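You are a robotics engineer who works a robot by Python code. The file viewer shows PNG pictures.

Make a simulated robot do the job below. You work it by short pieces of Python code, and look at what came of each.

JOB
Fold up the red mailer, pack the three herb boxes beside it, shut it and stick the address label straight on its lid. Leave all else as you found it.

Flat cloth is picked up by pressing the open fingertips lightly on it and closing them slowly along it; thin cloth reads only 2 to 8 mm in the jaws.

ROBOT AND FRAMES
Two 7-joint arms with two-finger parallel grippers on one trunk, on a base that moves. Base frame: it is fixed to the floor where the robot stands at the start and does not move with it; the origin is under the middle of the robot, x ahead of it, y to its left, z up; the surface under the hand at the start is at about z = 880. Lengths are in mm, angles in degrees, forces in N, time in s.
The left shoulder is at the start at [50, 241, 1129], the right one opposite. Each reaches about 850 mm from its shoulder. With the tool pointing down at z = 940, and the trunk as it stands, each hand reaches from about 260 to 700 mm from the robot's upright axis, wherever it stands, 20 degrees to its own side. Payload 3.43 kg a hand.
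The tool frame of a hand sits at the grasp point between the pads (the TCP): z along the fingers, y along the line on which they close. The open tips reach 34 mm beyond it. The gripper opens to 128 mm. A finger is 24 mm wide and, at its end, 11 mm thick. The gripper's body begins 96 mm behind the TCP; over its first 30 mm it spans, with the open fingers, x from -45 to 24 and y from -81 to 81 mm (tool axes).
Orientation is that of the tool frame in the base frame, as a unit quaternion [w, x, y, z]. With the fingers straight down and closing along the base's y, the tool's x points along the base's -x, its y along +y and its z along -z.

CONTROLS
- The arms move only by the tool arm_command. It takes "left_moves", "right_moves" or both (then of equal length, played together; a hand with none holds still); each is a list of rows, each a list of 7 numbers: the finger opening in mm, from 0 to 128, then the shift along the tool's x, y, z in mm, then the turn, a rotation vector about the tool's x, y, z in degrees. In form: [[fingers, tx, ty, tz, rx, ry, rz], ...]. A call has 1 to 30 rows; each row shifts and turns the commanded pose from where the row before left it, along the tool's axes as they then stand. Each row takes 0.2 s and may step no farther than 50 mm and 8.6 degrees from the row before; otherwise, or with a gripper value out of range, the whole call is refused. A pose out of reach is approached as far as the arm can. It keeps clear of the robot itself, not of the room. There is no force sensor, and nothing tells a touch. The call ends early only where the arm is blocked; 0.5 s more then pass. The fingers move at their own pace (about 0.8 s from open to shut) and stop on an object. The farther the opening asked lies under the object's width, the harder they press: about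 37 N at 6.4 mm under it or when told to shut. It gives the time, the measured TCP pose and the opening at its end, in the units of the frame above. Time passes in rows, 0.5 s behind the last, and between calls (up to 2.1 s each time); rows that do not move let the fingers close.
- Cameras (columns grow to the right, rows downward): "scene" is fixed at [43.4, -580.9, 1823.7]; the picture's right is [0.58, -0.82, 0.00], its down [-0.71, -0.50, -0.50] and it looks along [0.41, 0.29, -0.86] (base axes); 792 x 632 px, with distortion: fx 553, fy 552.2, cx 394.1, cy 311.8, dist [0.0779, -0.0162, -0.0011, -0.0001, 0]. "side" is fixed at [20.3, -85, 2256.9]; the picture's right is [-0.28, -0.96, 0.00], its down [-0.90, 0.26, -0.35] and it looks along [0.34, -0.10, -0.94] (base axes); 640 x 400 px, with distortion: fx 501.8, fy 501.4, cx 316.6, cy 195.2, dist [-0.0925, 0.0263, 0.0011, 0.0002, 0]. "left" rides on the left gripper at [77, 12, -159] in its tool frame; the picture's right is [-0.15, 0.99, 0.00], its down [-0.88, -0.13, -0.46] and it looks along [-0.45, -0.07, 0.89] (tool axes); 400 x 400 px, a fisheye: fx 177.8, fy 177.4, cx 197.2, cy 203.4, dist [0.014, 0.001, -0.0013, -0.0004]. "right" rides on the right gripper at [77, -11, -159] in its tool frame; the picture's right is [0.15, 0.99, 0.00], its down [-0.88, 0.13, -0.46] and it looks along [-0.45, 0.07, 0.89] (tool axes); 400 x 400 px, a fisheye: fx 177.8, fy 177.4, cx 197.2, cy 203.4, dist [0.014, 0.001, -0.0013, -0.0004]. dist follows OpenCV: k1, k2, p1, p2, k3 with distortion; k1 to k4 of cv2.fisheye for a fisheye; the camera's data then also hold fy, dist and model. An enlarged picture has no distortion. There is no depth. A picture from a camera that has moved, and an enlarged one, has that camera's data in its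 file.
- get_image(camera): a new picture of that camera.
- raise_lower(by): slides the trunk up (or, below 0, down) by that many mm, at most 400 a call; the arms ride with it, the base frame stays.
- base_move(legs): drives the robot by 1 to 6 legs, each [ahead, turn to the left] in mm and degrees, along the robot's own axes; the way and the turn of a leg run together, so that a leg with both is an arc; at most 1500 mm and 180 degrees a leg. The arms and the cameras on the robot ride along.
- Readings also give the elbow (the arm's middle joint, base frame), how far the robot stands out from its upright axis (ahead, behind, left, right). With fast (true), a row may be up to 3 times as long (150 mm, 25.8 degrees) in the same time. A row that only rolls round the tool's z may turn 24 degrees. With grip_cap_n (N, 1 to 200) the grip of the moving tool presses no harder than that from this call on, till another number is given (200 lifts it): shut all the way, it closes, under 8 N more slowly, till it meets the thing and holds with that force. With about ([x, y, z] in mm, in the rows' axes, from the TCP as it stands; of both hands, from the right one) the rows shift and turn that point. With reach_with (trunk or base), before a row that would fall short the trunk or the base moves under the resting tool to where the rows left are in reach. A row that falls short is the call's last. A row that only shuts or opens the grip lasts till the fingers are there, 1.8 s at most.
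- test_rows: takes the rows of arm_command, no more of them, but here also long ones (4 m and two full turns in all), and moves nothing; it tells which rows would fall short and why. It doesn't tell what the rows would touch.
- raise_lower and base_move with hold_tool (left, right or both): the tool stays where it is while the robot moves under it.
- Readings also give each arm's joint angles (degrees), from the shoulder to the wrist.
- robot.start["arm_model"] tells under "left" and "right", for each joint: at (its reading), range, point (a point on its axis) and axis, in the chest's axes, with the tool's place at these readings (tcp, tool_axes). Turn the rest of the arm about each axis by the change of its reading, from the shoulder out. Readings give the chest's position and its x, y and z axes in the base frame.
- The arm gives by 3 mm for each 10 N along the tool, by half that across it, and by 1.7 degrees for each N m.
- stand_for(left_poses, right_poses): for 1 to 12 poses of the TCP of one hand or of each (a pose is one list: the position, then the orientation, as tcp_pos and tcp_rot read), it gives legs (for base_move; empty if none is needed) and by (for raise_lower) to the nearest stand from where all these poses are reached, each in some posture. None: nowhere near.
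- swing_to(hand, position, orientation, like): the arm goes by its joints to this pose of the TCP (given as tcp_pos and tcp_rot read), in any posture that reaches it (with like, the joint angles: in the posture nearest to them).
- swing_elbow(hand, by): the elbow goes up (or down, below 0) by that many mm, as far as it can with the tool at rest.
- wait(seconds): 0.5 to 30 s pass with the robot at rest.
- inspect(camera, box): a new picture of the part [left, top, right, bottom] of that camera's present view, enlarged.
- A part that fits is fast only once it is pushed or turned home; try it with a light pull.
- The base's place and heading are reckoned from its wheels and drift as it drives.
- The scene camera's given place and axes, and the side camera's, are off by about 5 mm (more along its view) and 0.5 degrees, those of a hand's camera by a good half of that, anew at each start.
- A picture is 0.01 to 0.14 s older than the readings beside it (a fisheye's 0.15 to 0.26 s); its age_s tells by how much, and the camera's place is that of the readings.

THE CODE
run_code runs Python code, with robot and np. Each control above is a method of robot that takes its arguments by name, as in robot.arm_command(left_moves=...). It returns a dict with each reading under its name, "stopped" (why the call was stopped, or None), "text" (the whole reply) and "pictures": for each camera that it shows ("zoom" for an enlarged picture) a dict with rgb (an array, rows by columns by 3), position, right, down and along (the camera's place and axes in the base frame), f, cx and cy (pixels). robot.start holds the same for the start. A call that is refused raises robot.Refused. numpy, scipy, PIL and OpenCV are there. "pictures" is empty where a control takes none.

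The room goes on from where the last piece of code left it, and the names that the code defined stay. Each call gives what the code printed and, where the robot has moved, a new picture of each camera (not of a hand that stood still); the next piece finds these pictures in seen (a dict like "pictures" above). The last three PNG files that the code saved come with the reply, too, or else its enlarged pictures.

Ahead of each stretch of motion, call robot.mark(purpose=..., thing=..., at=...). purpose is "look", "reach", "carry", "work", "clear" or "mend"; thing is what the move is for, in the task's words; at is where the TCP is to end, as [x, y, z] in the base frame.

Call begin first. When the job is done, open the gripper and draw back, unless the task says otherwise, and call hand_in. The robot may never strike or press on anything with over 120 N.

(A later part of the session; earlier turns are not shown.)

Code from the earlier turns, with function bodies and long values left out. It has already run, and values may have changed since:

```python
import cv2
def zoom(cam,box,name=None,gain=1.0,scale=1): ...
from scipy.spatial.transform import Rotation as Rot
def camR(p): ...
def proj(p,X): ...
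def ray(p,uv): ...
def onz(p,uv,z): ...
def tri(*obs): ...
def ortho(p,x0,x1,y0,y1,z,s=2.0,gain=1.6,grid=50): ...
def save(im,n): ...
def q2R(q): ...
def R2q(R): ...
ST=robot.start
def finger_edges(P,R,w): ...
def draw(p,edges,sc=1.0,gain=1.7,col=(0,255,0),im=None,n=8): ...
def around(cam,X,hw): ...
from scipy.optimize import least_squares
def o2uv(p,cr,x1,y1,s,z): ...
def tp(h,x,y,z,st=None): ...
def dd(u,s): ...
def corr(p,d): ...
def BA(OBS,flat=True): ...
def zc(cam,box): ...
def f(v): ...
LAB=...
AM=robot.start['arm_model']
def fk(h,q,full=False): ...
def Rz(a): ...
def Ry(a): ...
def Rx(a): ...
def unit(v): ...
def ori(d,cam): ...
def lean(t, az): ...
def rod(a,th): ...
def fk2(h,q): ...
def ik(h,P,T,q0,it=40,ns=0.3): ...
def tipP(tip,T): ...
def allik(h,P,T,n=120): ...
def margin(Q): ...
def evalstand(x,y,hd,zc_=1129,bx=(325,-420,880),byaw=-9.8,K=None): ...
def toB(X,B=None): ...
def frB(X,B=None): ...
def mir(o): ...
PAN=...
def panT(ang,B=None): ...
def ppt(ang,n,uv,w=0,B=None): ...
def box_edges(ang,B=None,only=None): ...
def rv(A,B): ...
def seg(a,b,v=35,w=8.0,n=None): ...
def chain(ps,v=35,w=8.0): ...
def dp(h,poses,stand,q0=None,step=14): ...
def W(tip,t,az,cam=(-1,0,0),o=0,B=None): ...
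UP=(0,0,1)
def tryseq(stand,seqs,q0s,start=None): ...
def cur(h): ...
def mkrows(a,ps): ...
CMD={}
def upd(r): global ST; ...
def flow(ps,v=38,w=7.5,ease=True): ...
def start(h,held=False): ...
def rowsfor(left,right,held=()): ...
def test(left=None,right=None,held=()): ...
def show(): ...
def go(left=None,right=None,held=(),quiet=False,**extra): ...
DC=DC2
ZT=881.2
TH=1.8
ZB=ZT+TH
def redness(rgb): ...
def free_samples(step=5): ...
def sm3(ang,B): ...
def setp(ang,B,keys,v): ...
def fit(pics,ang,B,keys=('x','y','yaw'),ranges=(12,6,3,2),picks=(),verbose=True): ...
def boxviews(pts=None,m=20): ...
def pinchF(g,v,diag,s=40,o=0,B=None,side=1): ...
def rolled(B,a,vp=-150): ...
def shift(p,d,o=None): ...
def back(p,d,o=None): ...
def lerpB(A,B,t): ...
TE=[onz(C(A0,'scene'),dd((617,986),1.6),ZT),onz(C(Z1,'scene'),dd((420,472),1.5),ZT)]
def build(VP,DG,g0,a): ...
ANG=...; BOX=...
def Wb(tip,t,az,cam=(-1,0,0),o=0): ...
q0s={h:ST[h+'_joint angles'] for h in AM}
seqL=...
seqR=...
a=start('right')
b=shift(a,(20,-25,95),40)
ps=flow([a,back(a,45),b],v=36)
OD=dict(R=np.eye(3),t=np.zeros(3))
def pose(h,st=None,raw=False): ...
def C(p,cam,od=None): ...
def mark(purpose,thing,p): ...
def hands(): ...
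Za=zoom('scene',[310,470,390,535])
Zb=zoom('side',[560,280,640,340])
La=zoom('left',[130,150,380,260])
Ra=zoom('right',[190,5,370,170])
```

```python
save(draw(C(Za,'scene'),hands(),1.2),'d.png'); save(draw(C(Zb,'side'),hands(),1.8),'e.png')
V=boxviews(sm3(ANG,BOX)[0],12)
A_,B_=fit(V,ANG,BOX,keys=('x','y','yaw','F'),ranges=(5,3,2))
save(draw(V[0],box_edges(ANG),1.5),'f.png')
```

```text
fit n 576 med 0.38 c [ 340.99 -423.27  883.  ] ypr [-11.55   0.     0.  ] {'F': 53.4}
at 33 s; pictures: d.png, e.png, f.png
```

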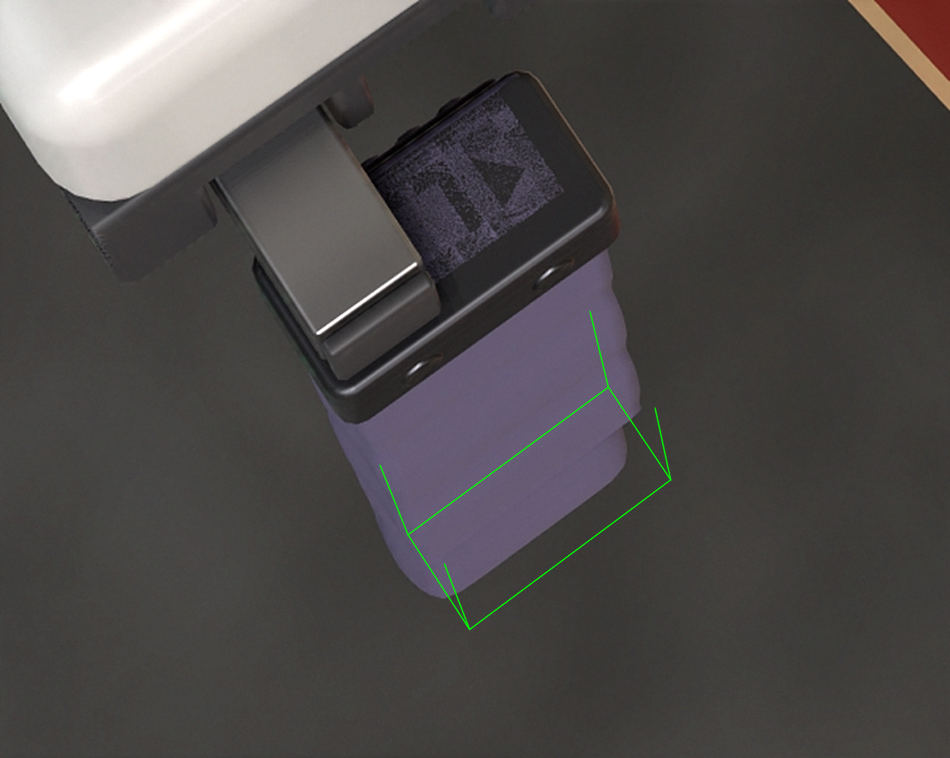

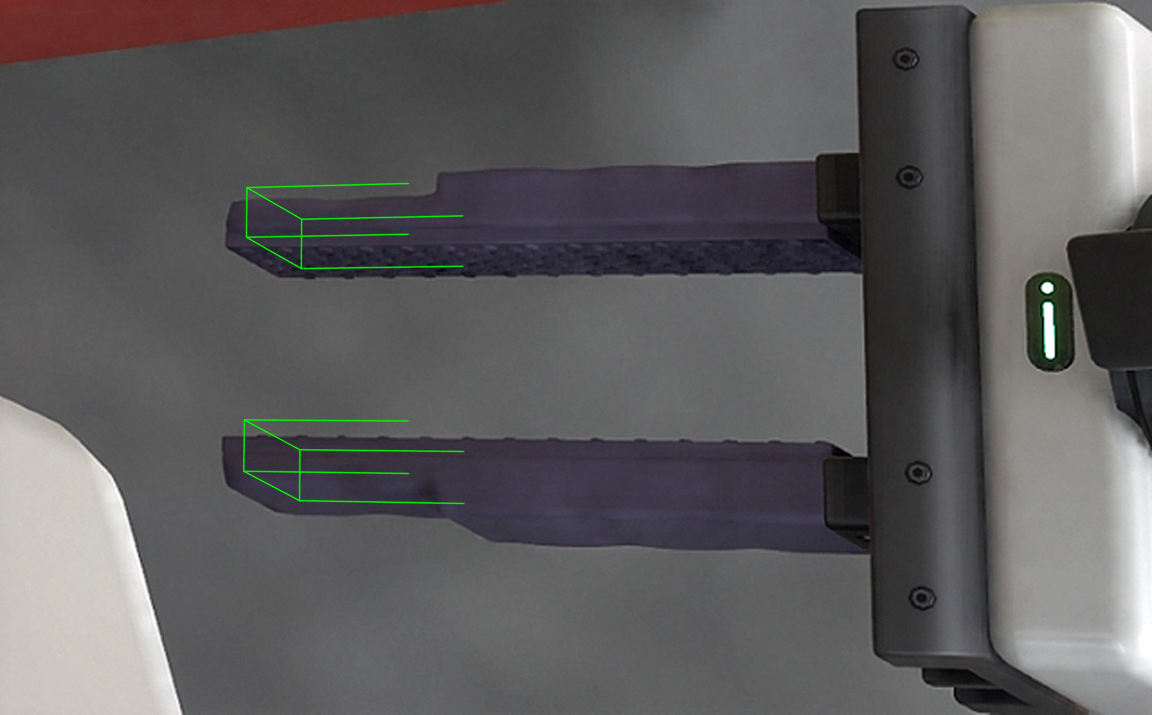

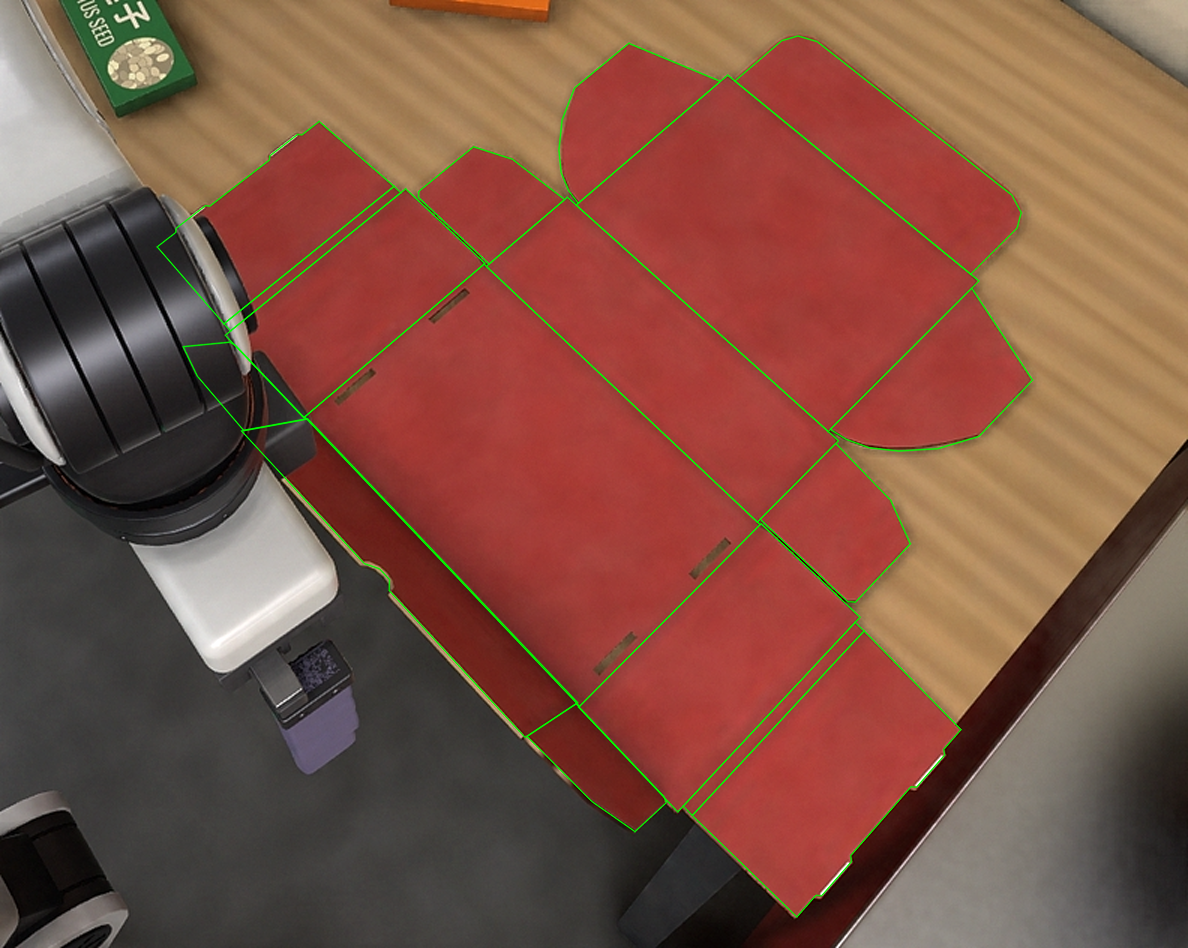

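```python
def tpr(h,x,y,z,st=None):
    P,R=pose(h,st,True); return P+R@np.array([x,y,z])
# which corners were drawn where
for p_,c_,sc,h,w in ((Za,'scene',1.2,'left',128.2),(Zb,'side',1.8,'right',39.8)):
    for x in (12,-12):
        for y in (w/2,w/2+11,-w/2,-w/2-11):
            u=(proj(C(p_,c_),tpr(h,x,y,34))+.5)*sc-.5
            if 0<u[0]<1200 and 0<u[1]<750: print(c_,x,y,u)
FO=[(C(Za,'scene'),tpr('left',12,-75.1,34),dd((437,611),1.2)),(C(Za,'scene'),tpr('left',-12,-75.1,34),dd((638,463),1.2)),
(C(Zb,'side'),tpr('right',12,19.9,34),dd((225,247),1.8)),(C(Zb,'side'),tpr('right',12,-19.9,34),dd((222,437),1.8))]
HO=[('right',Ra,frB((68,266.4,0)),dd((267,429),3)),('right',Ra,frB((262.5,169,0)),dd((499,492),3)),('right',Ra,frB((129,182.3,0)),dd((360,492),3)),('right',Ra,frB((262.5,-169,0)),dd((641,803),3)),('right',Ra,frB((129,-182.3,0)),dd((496,838),3)),('right',Ra,frB((68,-266.4,0)),dd((461,946),3)),('right',Ra,TE[1],dd((21,151),3)),
('left',La,frB((39,109.5,0)),dd((428,624),3)),('left',La,frB((39,-109.5,0)),dd((208,674),3)),('left',La,frB((-39,-109.5,0)),dd((186,610),3)),('left',La,TE[1],dd((1195,308),3)),('left',La,LAB[1][0],dd((1016,634),3)),('left',La,LAB[2][0],dd((1111,500),3))]
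def solveOD(FO,HO,piv,w=1.0):
    def mk(v): R=Rz(v[2]); return dict(R=R,t=np.r_[v[:2],v[3]]+piv-R@piv)
    def res(v):
        od=mk(v); r=[]
        for p,X,u in FO: Y=od['R']@X+od['t']; r+=list((proj(p,Y)-u)*np.linalg.norm(Y-p['position'])/p['f']/0.8)
        for c,p,X,u in HO:
            q=C(p,c,od); dist=np.linalg.norm(X-q['position']); dv=ray(q,u)[1]*dist-(X-q['position']); r+=list(dv/(0.7+dist*0.006)*w)
        return np.r_[r,v[3]/0.7]
    s=least_squares(res,np.zeros(4),loss='soft_l1'); print('OD',s.x,np.round(s.fun,1)); return mk(s.x)
OD=solveOD(FO,HO,np.array([200,-450,0.]))
ANG,BOX=A_,B_
# hand boxes in tool frame: (lo,hi)
def handboxes(h,o):
    cy=12 if h=='left' else -11; Bx=[]
    for s in (1,-1):
        for (z0,z1,t) in ((-9,34,11),(-92,-9,17),(-102,-90,19)):
            y=sorted([s*o/2,s*(o/2+t)]); Bx.append(('fin%+d'%s if z1>0 else 'shaft%+d'%s,(-12,y[0],z0),(12,y[1],z1)))
    Bx+=[('body',(-25,-70,-150),(24,70,-100)),('bump',(-52,-25,-165),(-20,25,-105)),('flange',(-42,-42,-200),(42,42,-148)),('wrist',(-55,-55,-290),(55,55,-195)),('cam',(60,cy-17,-195),(105,cy+17,-150)),('brk',(30,cy-10,-190),(70,cy+10,-155))]
    return Bx
from matplotlib.path import Path as MPath
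```

```text
scene 12 -64.1 [407.51 534.23]
scene 12 -75.1 [469.13 628.97]
scene -12 -64.1 [607.86 386.72]
scene -12 -75.1 [670.19 479.39]
side 12 19.9 [245.91 236.77]
side 12 30.9 [246.46 187.08]
side 12 -19.9 [243.87 419.44]
side 12 -30.9 [243.3  470.76]
side -12 19.9 [300.78 268.04]
side -12 30.9 [301.14 218.75]
side -12 -19.9 [299.45 449.27]
side -12 -30.9 [299.08 500.17]
OD [-0.41  4.5  -0.1  -0.06] [-1.1 -0.9 -1.  -1.   0.8  0.1  0.9 -2.1 -0.5 -0.3 -1.2 -0.2 -0.4 -0.9 -0.  -0.6 -1.  -0.3 -0.  -0.6 -0.3 -0.2 -0.5 -0.2 -0.3 -0.3 -0.4 -0.3 -1.5 -0.7 -0.5
 -0.5 -0.9  0.  -0.6 -0.3  0.4 -0.3  0.9 -1.1 -0.8 -0.1 -0.5 -0.7  0.  -0.5 -0.6 -0.1]
Traceback (most recent call last):
  File "code35", line 33, in <module>
    from matplotlib.path import Path as MPath
ModuleNotFoundError: No module named 'matplotlib'
at 33 s; pictures: none, as the robot has not moved
```

```python
PP={}
for n,(par,hp,ax,o) in PAN.items():
    o=np.array(o,np.float32); lo,hi=o.min(0),o.max(0)
    g=[(u,v) for u in np.arange(lo[0],hi[0]+.1,4) for v in np.arange(lo[1],hi[1]+.1,4) if cv2.pointPolygonTest(o,(float(u),float(v)),False)>=0]
    for i in range(len(o)):
        a,b=o[i],o[(i+1)%len(o)]; g+=list(np.linspace(a,b,int(np.linalg.norm(b-a)/1.5)+2))
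    g=np.array(g); PP[n]=np.c_[g,np.full(len(g),-TH/2)]
def sdbox(X,lo,hi):
    lo=np.array(lo,float);hi=np.array(hi,float); q=np.abs(X-(lo+hi)/2)-(hi-lo)/2
    return np.linalg.norm(np.maximum(q,0),axis=1)+np.minimum(q.max(1),0)
def clear(h,p,ang,B=None,only=None,skip=(),parts=None,allp=False):
    T=panT(ang,B); P=tipP(p[0],p[1]); out=[]
    HB=[b for b in handboxes(h,p[2]) if parts is None or b[0].startswith(parts)]
    for n in (only or PAN):
        if n in skip: continue
        X=(PP[n]@T[n][0].T+T[n][1]-P)@p[1]
        d=[(float(sdbox(X,lo,hi).min())-TH/2,n,nm) for nm,lo,hi in HB]; out.append(min(d))
    out.sort(); return out if allp else out[0]
def corners(h,p,parts=None):
    P=tipP(p[0],p[1]); return np.array([P+p[1]@np.array([x,y,z]) for nm,lo,hi in handboxes(h,p[2]) if parts is None or nm.startswith(parts) for x in (lo[0],hi[0]) for y in (lo[1],hi[1]) for z in (lo[2],hi[2])])
def hh(pl,pr):
    P=tipP(pl[0],pl[1]); X=np.array([[x,y,z] for nm,lo,hi in handboxes('left',pl[2]) for x in np.linspace(lo[0],hi[0],4) for y in np.linspace(lo[1],hi[1],5) for z in np.linspace(lo[2],hi[2],5)])
    X=(X@pl[1].T+P-tipP(pr[0],pr[1]))@pr[1]; return min(float(sdbox(X,lo,hi).min()) for nm,lo,hi in handboxes('right',pr[2]))
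def onfloor(h,p,z):
    return shift(p,(0,0,z-corners(h,p,'fin')[:,2].min()))
def rep(h,ps,ang,B=None,skip=()):
    angs=ang if isinstance(ang,list) else [ang]*len(ps)
    print(h,' '.join('%.0f:%s/%s'%clear(h,p,a,B,skip=skip) for p,a in zip(ps,angs)))
def sync(a,b):
    n=max(len(a),len(b))
    def rs(ps,s0):
        if len(ps)==n: return ps
        full=[s0]+list(ps); out=[]
        for t in np.arange(1,n+1)/n*len(ps):
            i=min(int(t),len(ps)-1); f=t-i; A,B=full[i],full[i+1]
            out.append((A[0]+(B[0]-A[0])*f,A[1]@Rot.from_rotvec(rv(A[1],B[1])*f,degrees=True).as_matrix(),A[2]+(B[2]-A[2])*f))
        return out
    return rs(a,start('left')),rs(b,start('right'))
gF=53.4; VP,DG,SP=-25,30,28
pp=pinchF(gF,VP,DG,SP,26,BOX); pre=back(pp,72)
pR=flow([start('right'),shift(pre,(-25,-70,40),32),pre,pp],v=34)
Lw=Wb((166,235,45),50,102,UP); 
pL=flow([start('left'),Wb((20,190,170),22,100,(-1,-0.7,0),40),Lw],v=40)
pL,pR=sync(pL,pR)
rep('right',pR,ANG); rep('left',pL,ANG); print([round(hh(a,b)) for a,b in zip(pL,pR)])
BR=rolled(BOX,14)
rollR=[pinchF(gF,VP,DG,SP,0,rolled(BOX,a)) for a in (3,7,11,14)]
L1=onfloor('left',Wb((166,205,10),50,102,UP),ZT+4); L2=onfloor('left',Wb((166,112,10),50,102,UP),ZT+3)
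inL=flow([Lw,L1,L2],v=20); rep('left',inL,ANG,BR)
test(left=pL+[pL[-1]]*4+inL,right=pR+rollR)
```

```text
right 246:iR/fin+1 231:eFR/fin+1 214:eFR/fin+1 195:eFR/fin+1 176:eFR/fin+1 158:eFR/fin+1 139:eFR/fin+1 121:eFR/fin+1 104:eFR/fin+1 88:eFR/fin+1 70:eFR/fin-1 58:eFR/fin-1 46:F/fin-1 34:F/fin-1 24:F/fin-1 15:F/fin-1 11:F/fin+1 11:F/fin+1 11:F/fin+1 12:F/shaft-1
left 207:F/fin+1 193:F/fin+1 180:F/fin+1 170:F/fin+1 160:eFL/fin+1 152:eFL/fin+1 149:eFL/fin+1 151:eFL/fin+1 155:eFL/fin+1 146:iL/fin+1 132:iL/fin+1 119:iL/fin+1 107:iL/fin+1 98:iL/fin+1 93:iL/fin+1 90:eBL/fin+1 83:eBL/fin+1 78:eBL/fin+1 74:eBL/fin+1 72:eBL/fin+1
[312, 325, 339, 353, 368, 381, 392, 398, 398, 394, 389, 386, 377, 367, 361, 356, 351, 346, 340, 334]
left 56:iL/body 37:iL/body 21:iL/body 8:iL/body 4:iL/body -1:iL/body -1:iL/body
test 31 rows: right hand would fall short: row 11, 12, 13, 14, 15, 16 (row 11: joint 4 at its end (1 is at the shoulder); short by 13.0 mm and 2.0 degrees; another posture of the arm reaches the last pose; with reach_with the robot looks for a place from which the rows are in reach)
at 33 s; pictures: scene, side
```

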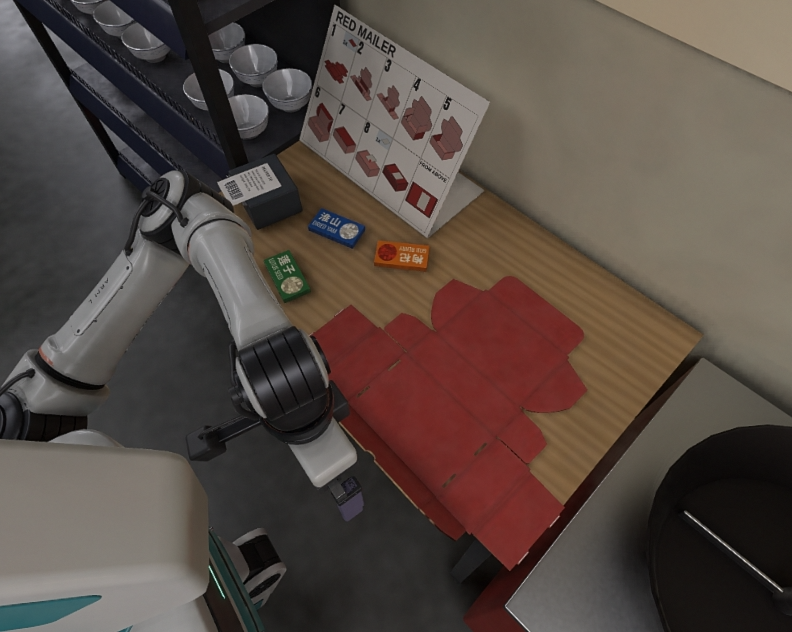

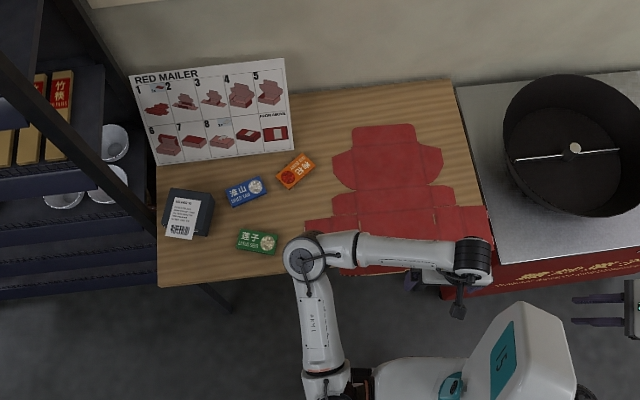

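```python
VP,DG,SP=0,42,30
eF=BOX['R']@np.array([-np.cos(np.radians(gF)),0,np.sin(np.radians(gF))])
pp=pinchF(gF,VP,DG,SP,26,BOX); pre=shift(pinchF(gF,VP-35,DG,SP+60,28,BOX),(0,0,0))
pR=flow([start('right'),shift(pre,(5,-90,40),32),pre,pp],v=36)
JO=(48,93)
Lw=Wb((163,235,45),*JO,UP)
pL=flow([start('left'),Wb((20,190,170),22,100,(-1,-0.7,0),40),Lw],v=40)
pL,pR=sync(pL,pR)
rep('right',pR,ANG)
rollR=[pinchF(gF,VP,DG,SP,0,rolled(BOX,a)) for a in (3,7,11,14)]
L1=onfloor('left',Wb((163,205,10),*JO,UP),ZT+4); L2=onfloor('left',Wb((163,112,10),*JO,UP),ZT+3)
inL=flow([Lw,L1,L2],v=20); rep('left',inL,ANG,BR); rep('left',inL,ANG,rolled(BOX,14,-105))
test(left=pL+[pL[-1]]*4+inL,right=pR+rollR)
print(corners('right',rollR[-1])[:,2].min(), corners('left',L2,('body','bump','wrist','flange'))[:,2].min())
```

```text
right 241:iR/fin+1 223:eFR/fin+1 201:eFR/fin+1 179:eFR/fin+1 157:eFR/fin+1 136:eFR/fin+1 113:eFR/fin-1 90:eFR/fin-1 69:eFR/fin-1 52:eFR/fin-1 41:eFR/fin-1 33:F/fin-1 24:F/fin-1 19:F/fin-1 15:F/fin-1 10:F/fin+1 8:F/fin+1 10:F/fin+1 12:F/shaft-1
left 64:eBL/fin+1 49:iL/body 34:iL/body 23:iL/body 19:iL/body 16:eBL/shaft+1 8:eBL/shaft+1
left 57:eBL/fin+1 54:iL/body 39:iL/body 26:iL/body 19:iL/body 10:eBL/shaft+1 2:eBL/shaft+1
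test 30 rows: left hand would fall short: row 19 (row 19: the arm is stretched; short by 7.0 mm and 2.0 degrees; another posture of the arm reaches the last pose; with reach_with the robot looks for a place from which the rows are in reach)
926.9548115075661 947.4833612647856
at 33 s; pictures: scene, side
```

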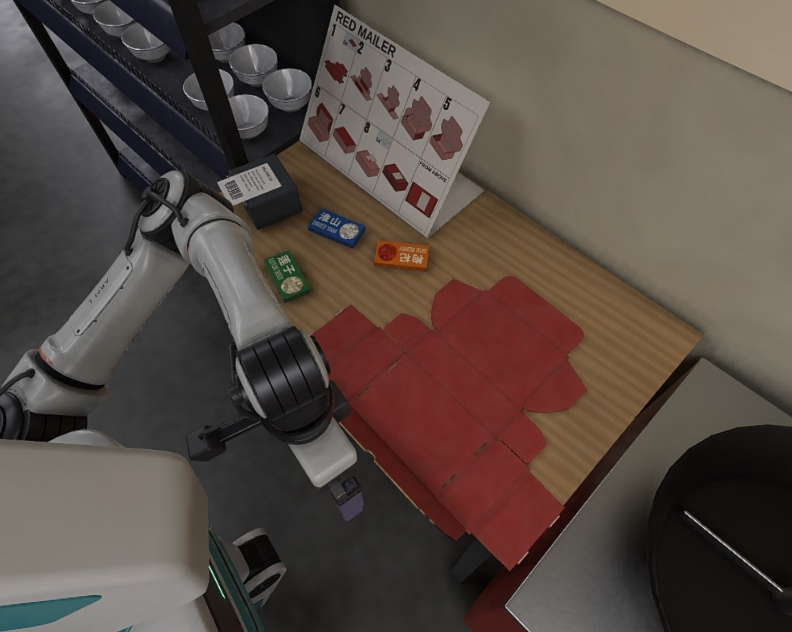

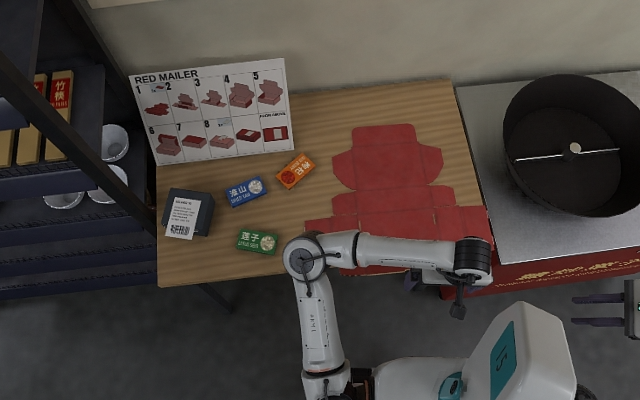

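```python
WB=dict(c=np.array([329.2,-421,ZB]),R=Rz(-9.8))
print('edge u',toB(TE[0],WB)[0],toB(TE[1],WB)[0])
JO=(48,94)
Lw=W((160,212,35),*JO,UP)
pL=flow([start('left'),W((20,180,170),22,100,(-1,-0.7,0),40),Lw],v=40)
pR=flow([start('right'),shift(pre,(5,-90,40),32),pre,pp],v=36)
pL,pR=sync(pL,pR)
rollR=[pinchF(gF,VP,DG,SP,0,rolled(lerpB(BOX,WB,min(1,a/9)),a)) for a in (2,5,9,12,14)]
L1=onfloor('left',W((163,190,10),*JO,UP),ZT+4); L2=onfloor('left',W((164,112,10),*JO,UP),ZT+3)
inL=flow([Lw,L1,L2],v=20); BR=rolled(WB,14); rep('left',[Lw]+inL,ANG,BR)
print([ '%.0f'%clear('left',Lw,ANG,rolled(lerpB(BOX,WB,min(1,a/9)),a))[0] for a in (0,2,5,9,12,14)])
if test(left=pL+[pL[-1]]*5+inL,right=pR+rollR):
    mark('reach','front wall and back wall of the red mailer',pR[-1]); go(left=pL,right=pR)
    Ra=zoom('right',[110,40,310,250]); La=zoom('left',[90,60,300,250])
    save(draw(C(Ra,'right'),box_edges(ANG)+[tuple(TE)],2.5),'a.png'); save(draw(C(La,'left'),box_edges(ANG),2.5),'b.png')
```

```text
edge u -50.75297113528683 -51.200568007505204
left 51:eBL/fin+1 43:iL/body 29:iL/body 21:iL/body 18:iL/body 16:eBL/shaft+1 8:eBL/shaft+1
['48', '40', '31', '32', '42', '51']
test 29 rows: every row is in reach
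left: tip [ 522.89 -240.51  916.19] open 0.0 q [75.5, 45.7, -78.7, 42.7, -48.8, 78.5, -88.9] err [-0.06 -1.18 -1.81] rot [-0.26  0.23  0.14]
right: tip [ 250.95 -407.    906.46] open 25.8 q [48.4, 42.3, -71.5, 127.0, -135.3, 46.9, -29.8] err [ 0.48 -2.23  0.27] rot [ 0.14  0.16 -0.04]
t 37.8 base [-157.2, -317.9, -18.7] chest [-153.8, -321.2, 1188.7]
at 38 s; pictures: scene, right, left, side, a.png, b.png
```

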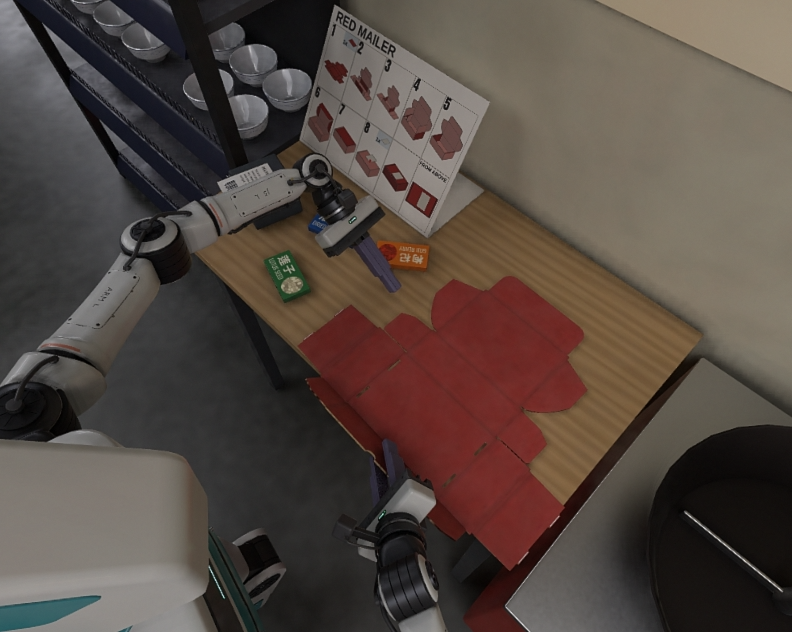

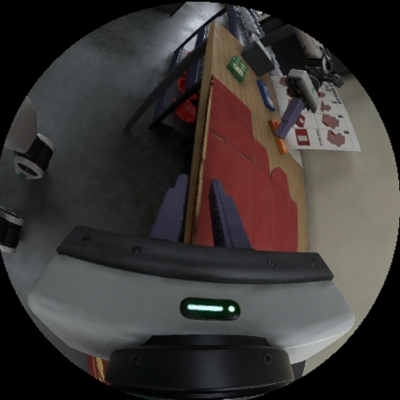

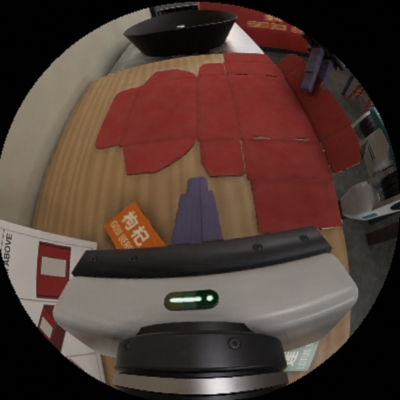

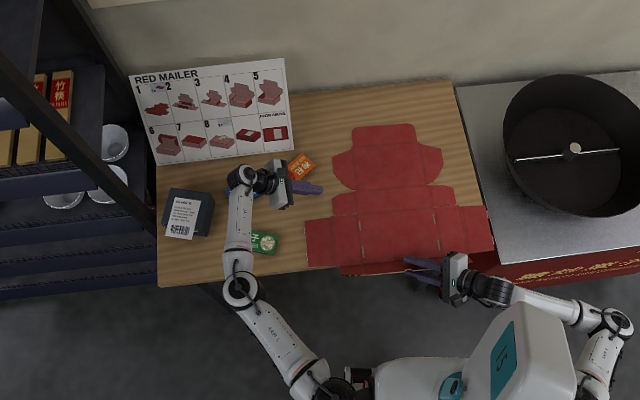

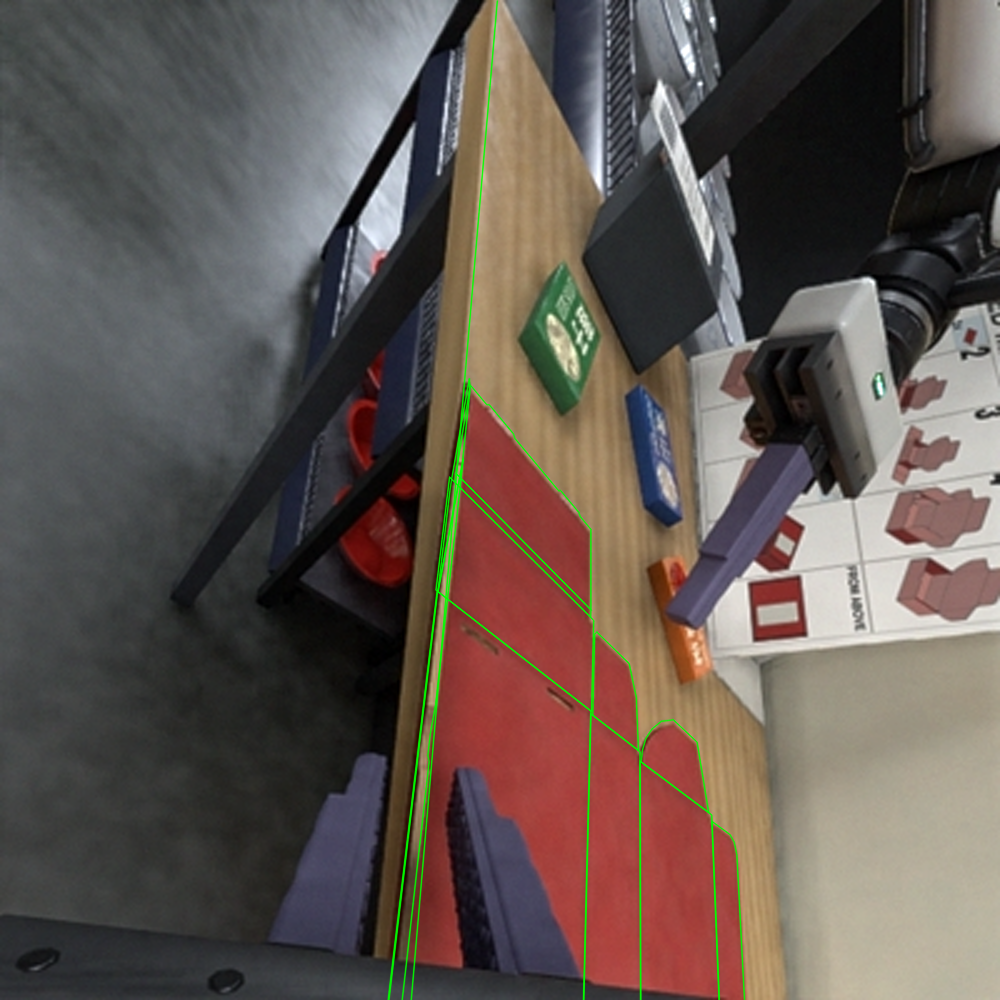

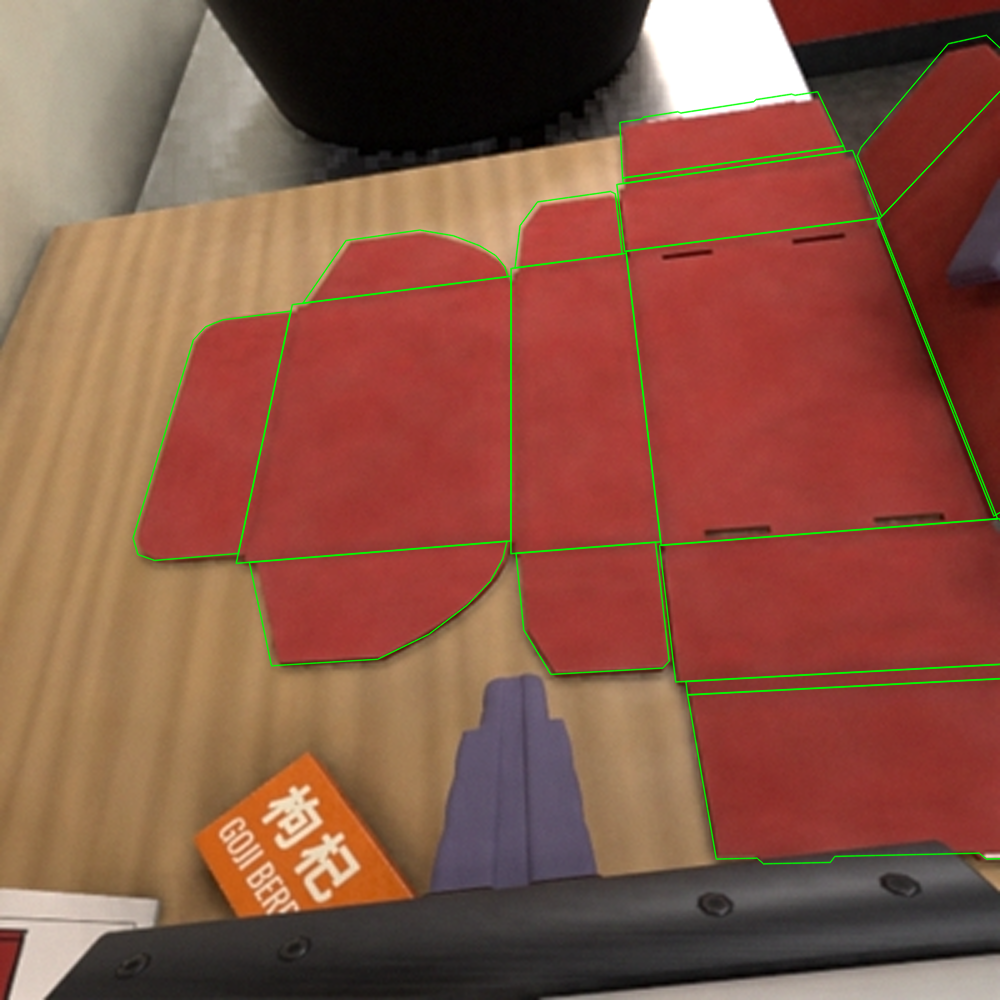

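```python
ps=[(pp[0],pp[1],0)]+rollR
mark('work','red mailer',ps[-1]); go(right=ps,held=['right'])
V=boxviews(sm3(ANG,BR)[0],12); La=zc('left',[90,60,300,250])
A_,B_=fit(V+[La],dict(ANG,F=56),BR,keys=('x','y','z','yaw','pitch','roll','F','B','lid','oR'),ranges=(14,8,4,2))
save(draw(La,box_edges(A_,B_),2.5),'a.png'); save(draw(V[0],box_edges(A_,B_),1.5),'b.png')
rep('left',inL,A_,B_)
```

```text
left: tip [ 522.78 -240.21  916.49] open 0.0 q [75.5, 45.7, -78.7, 42.7, -48.8, 78.5, -88.9] err [-0.17 -0.89 -1.51] rot [-0.12  0.23  0.2 ]
right: tip [ 235.53 -416.2   943.33] open 2.5 q [46.2, 52.1, -70.1, 128.6, -122.1, 28.5, -38.3] err [-0.84 -0.58  1.6 ] rot [ 0.25 -0.6  -1.  ]
t 39.8 base [-157.2, -317.9, -18.7] chest [-153.8, -321.2, 1187.9]
fit n 755 med 0.63 c [ 330.49 -424.77  919.35] ypr [-9.54 -0.29 11.97] {'F': 52.2, 'B': -1.5, 'lid': 0.6, 'oR': 3.5}
left 46:iL/body 31:iL/body 22:iL/body 18:iL/body 11:eBL/shaft+1 2:eBL/shaft+1
at 40 s; pictures: scene, right, side, a.png, b.png
```

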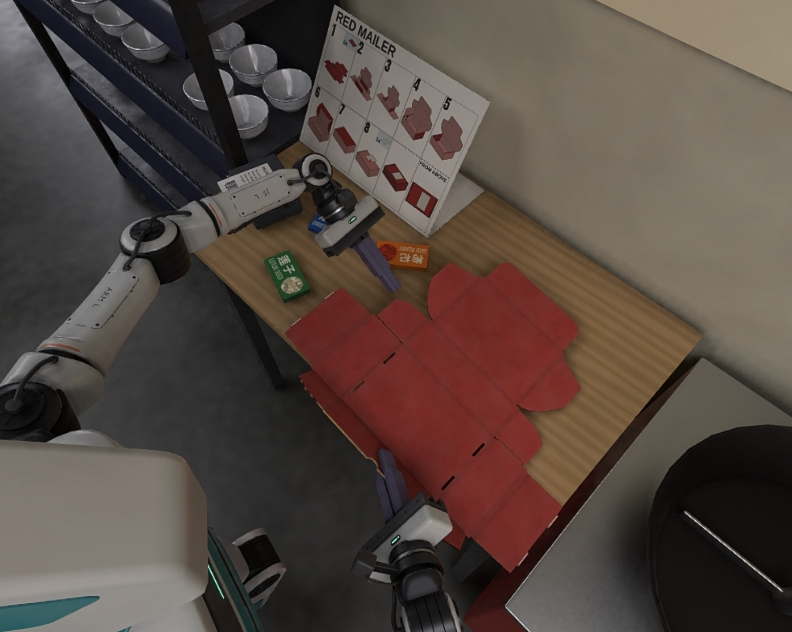

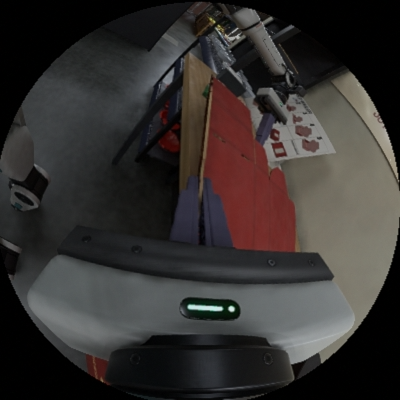

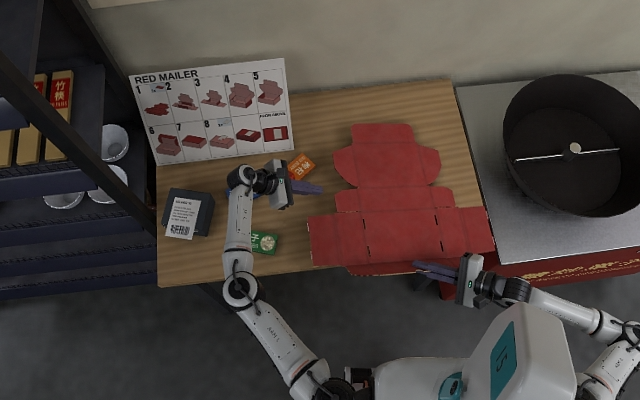

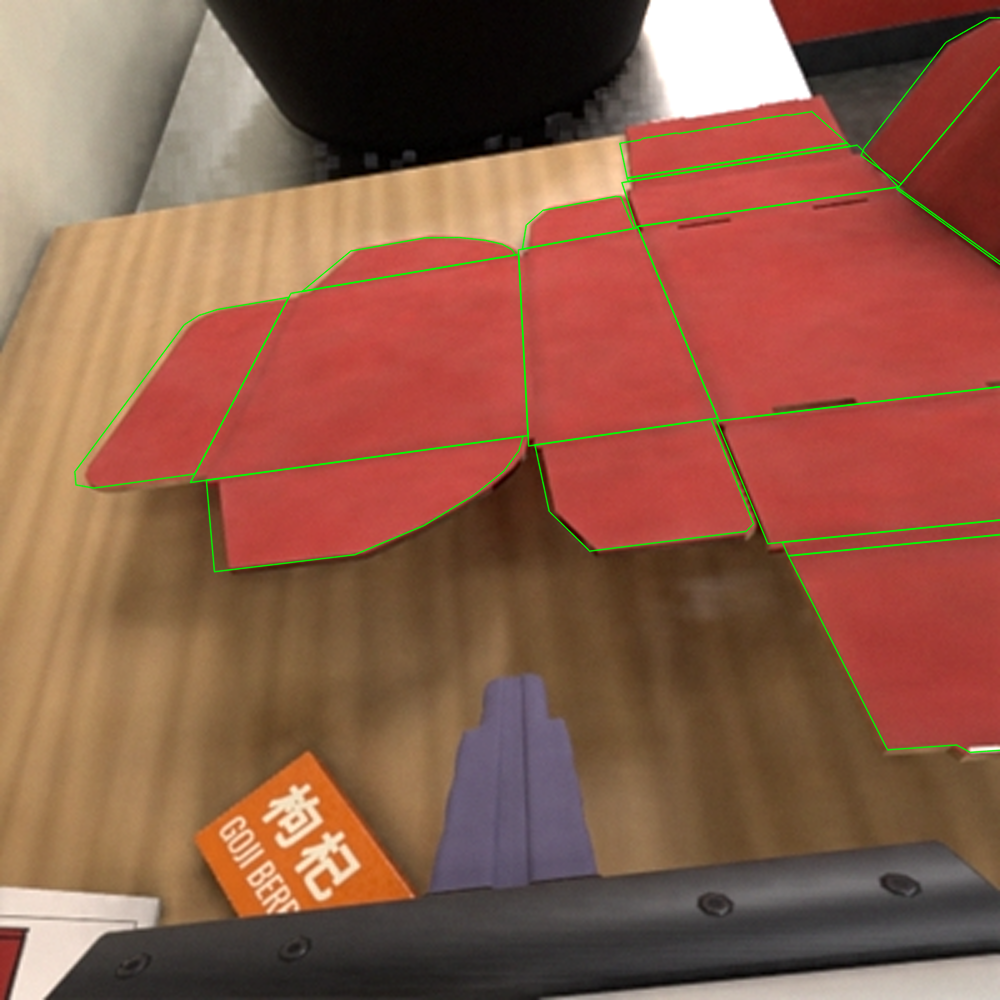

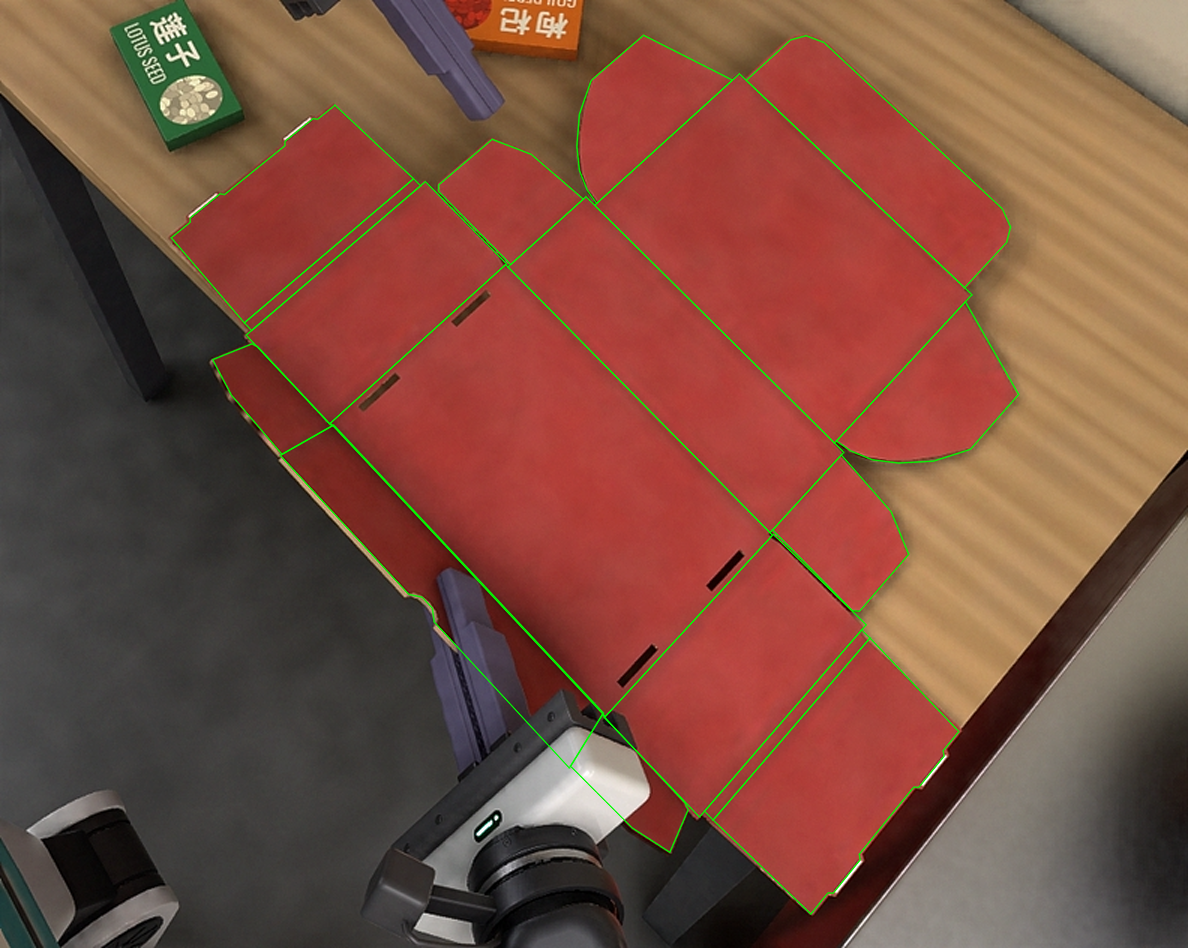

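```python
L1=onfloor('left',W((164,185,10),*JO,UP),ZT+5); L2=onfloor('left',W((166,108,10),*JO,UP),ZT+4)
inL=flow([start('left'),L1,L2],v=20); rep('left',inL,A_,B_)
downR=[pinchF(gF,VP,DG,SP,0,rolled(WB,a)) for a in (11.5,8.5,5.5,2.5,0.3)]
if test(left=inL+[L2]*5,right=[CMD['right']]*len(inL)+downR,held=['right']):
    mark('reach','back wall of the red mailer',L2); go(left=inL,quiet=True)
    mark('work','red mailer',downR[-1]); go(right=downR,held=['right'])
    V=boxviews(sm3(ANG,BR)[0],18); La=zc('left',[70,40,320,250])
    A_,B_=fit(V+[La],dict(ANG,B=15),WB,keys=('x','y','z','yaw','pitch','roll','F','B','lid','dL','eBL'),ranges=(25,14,8,4,2))
    save(draw(La,box_edges(A_,B_),2.5),'a.png'); save(draw(V[0],box_edges(A_,B_),1.5),'b.png')
```

```text
left 44:iL/body 30:iL/body 21:iL/body 19:iL/body 9:eBL/shaft+1 2:dL/shaft-1
test 11 rows: every row is in reach
left: tip [ 511.78 -344.44  894.51] open 0.0 q [75.0, 38.5, -82.5, 48.7, -49.7, 66.5, -80.8] err [ 0.62 -1.61  0.39] rot [ 0.19  0.05 -0.11]
right: tip [ 240.19 -407.45  908.81] open 2.5 q [48.1, 44.3, -72.1, 129.0, -135.6, 45.1, -29.4] err [ 2.05 -2.05  1.85] rot [-0.86 -0.2   0.77]
t 43.0 base [-157.2, -317.9, -18.7] chest [-153.4, -321.6, 1187.4]
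fit n 721 med 0.43 c [ 330.09 -423.84  901.31] ypr [-11.59 -12.45   0.47] {'F': 65.7, 'B': -2.2, 'lid': 3.1, 'dL': 4.6, 'eBL': 3.5}
at 43 s; pictures: scene, right, left, side, a.png, b.png
```

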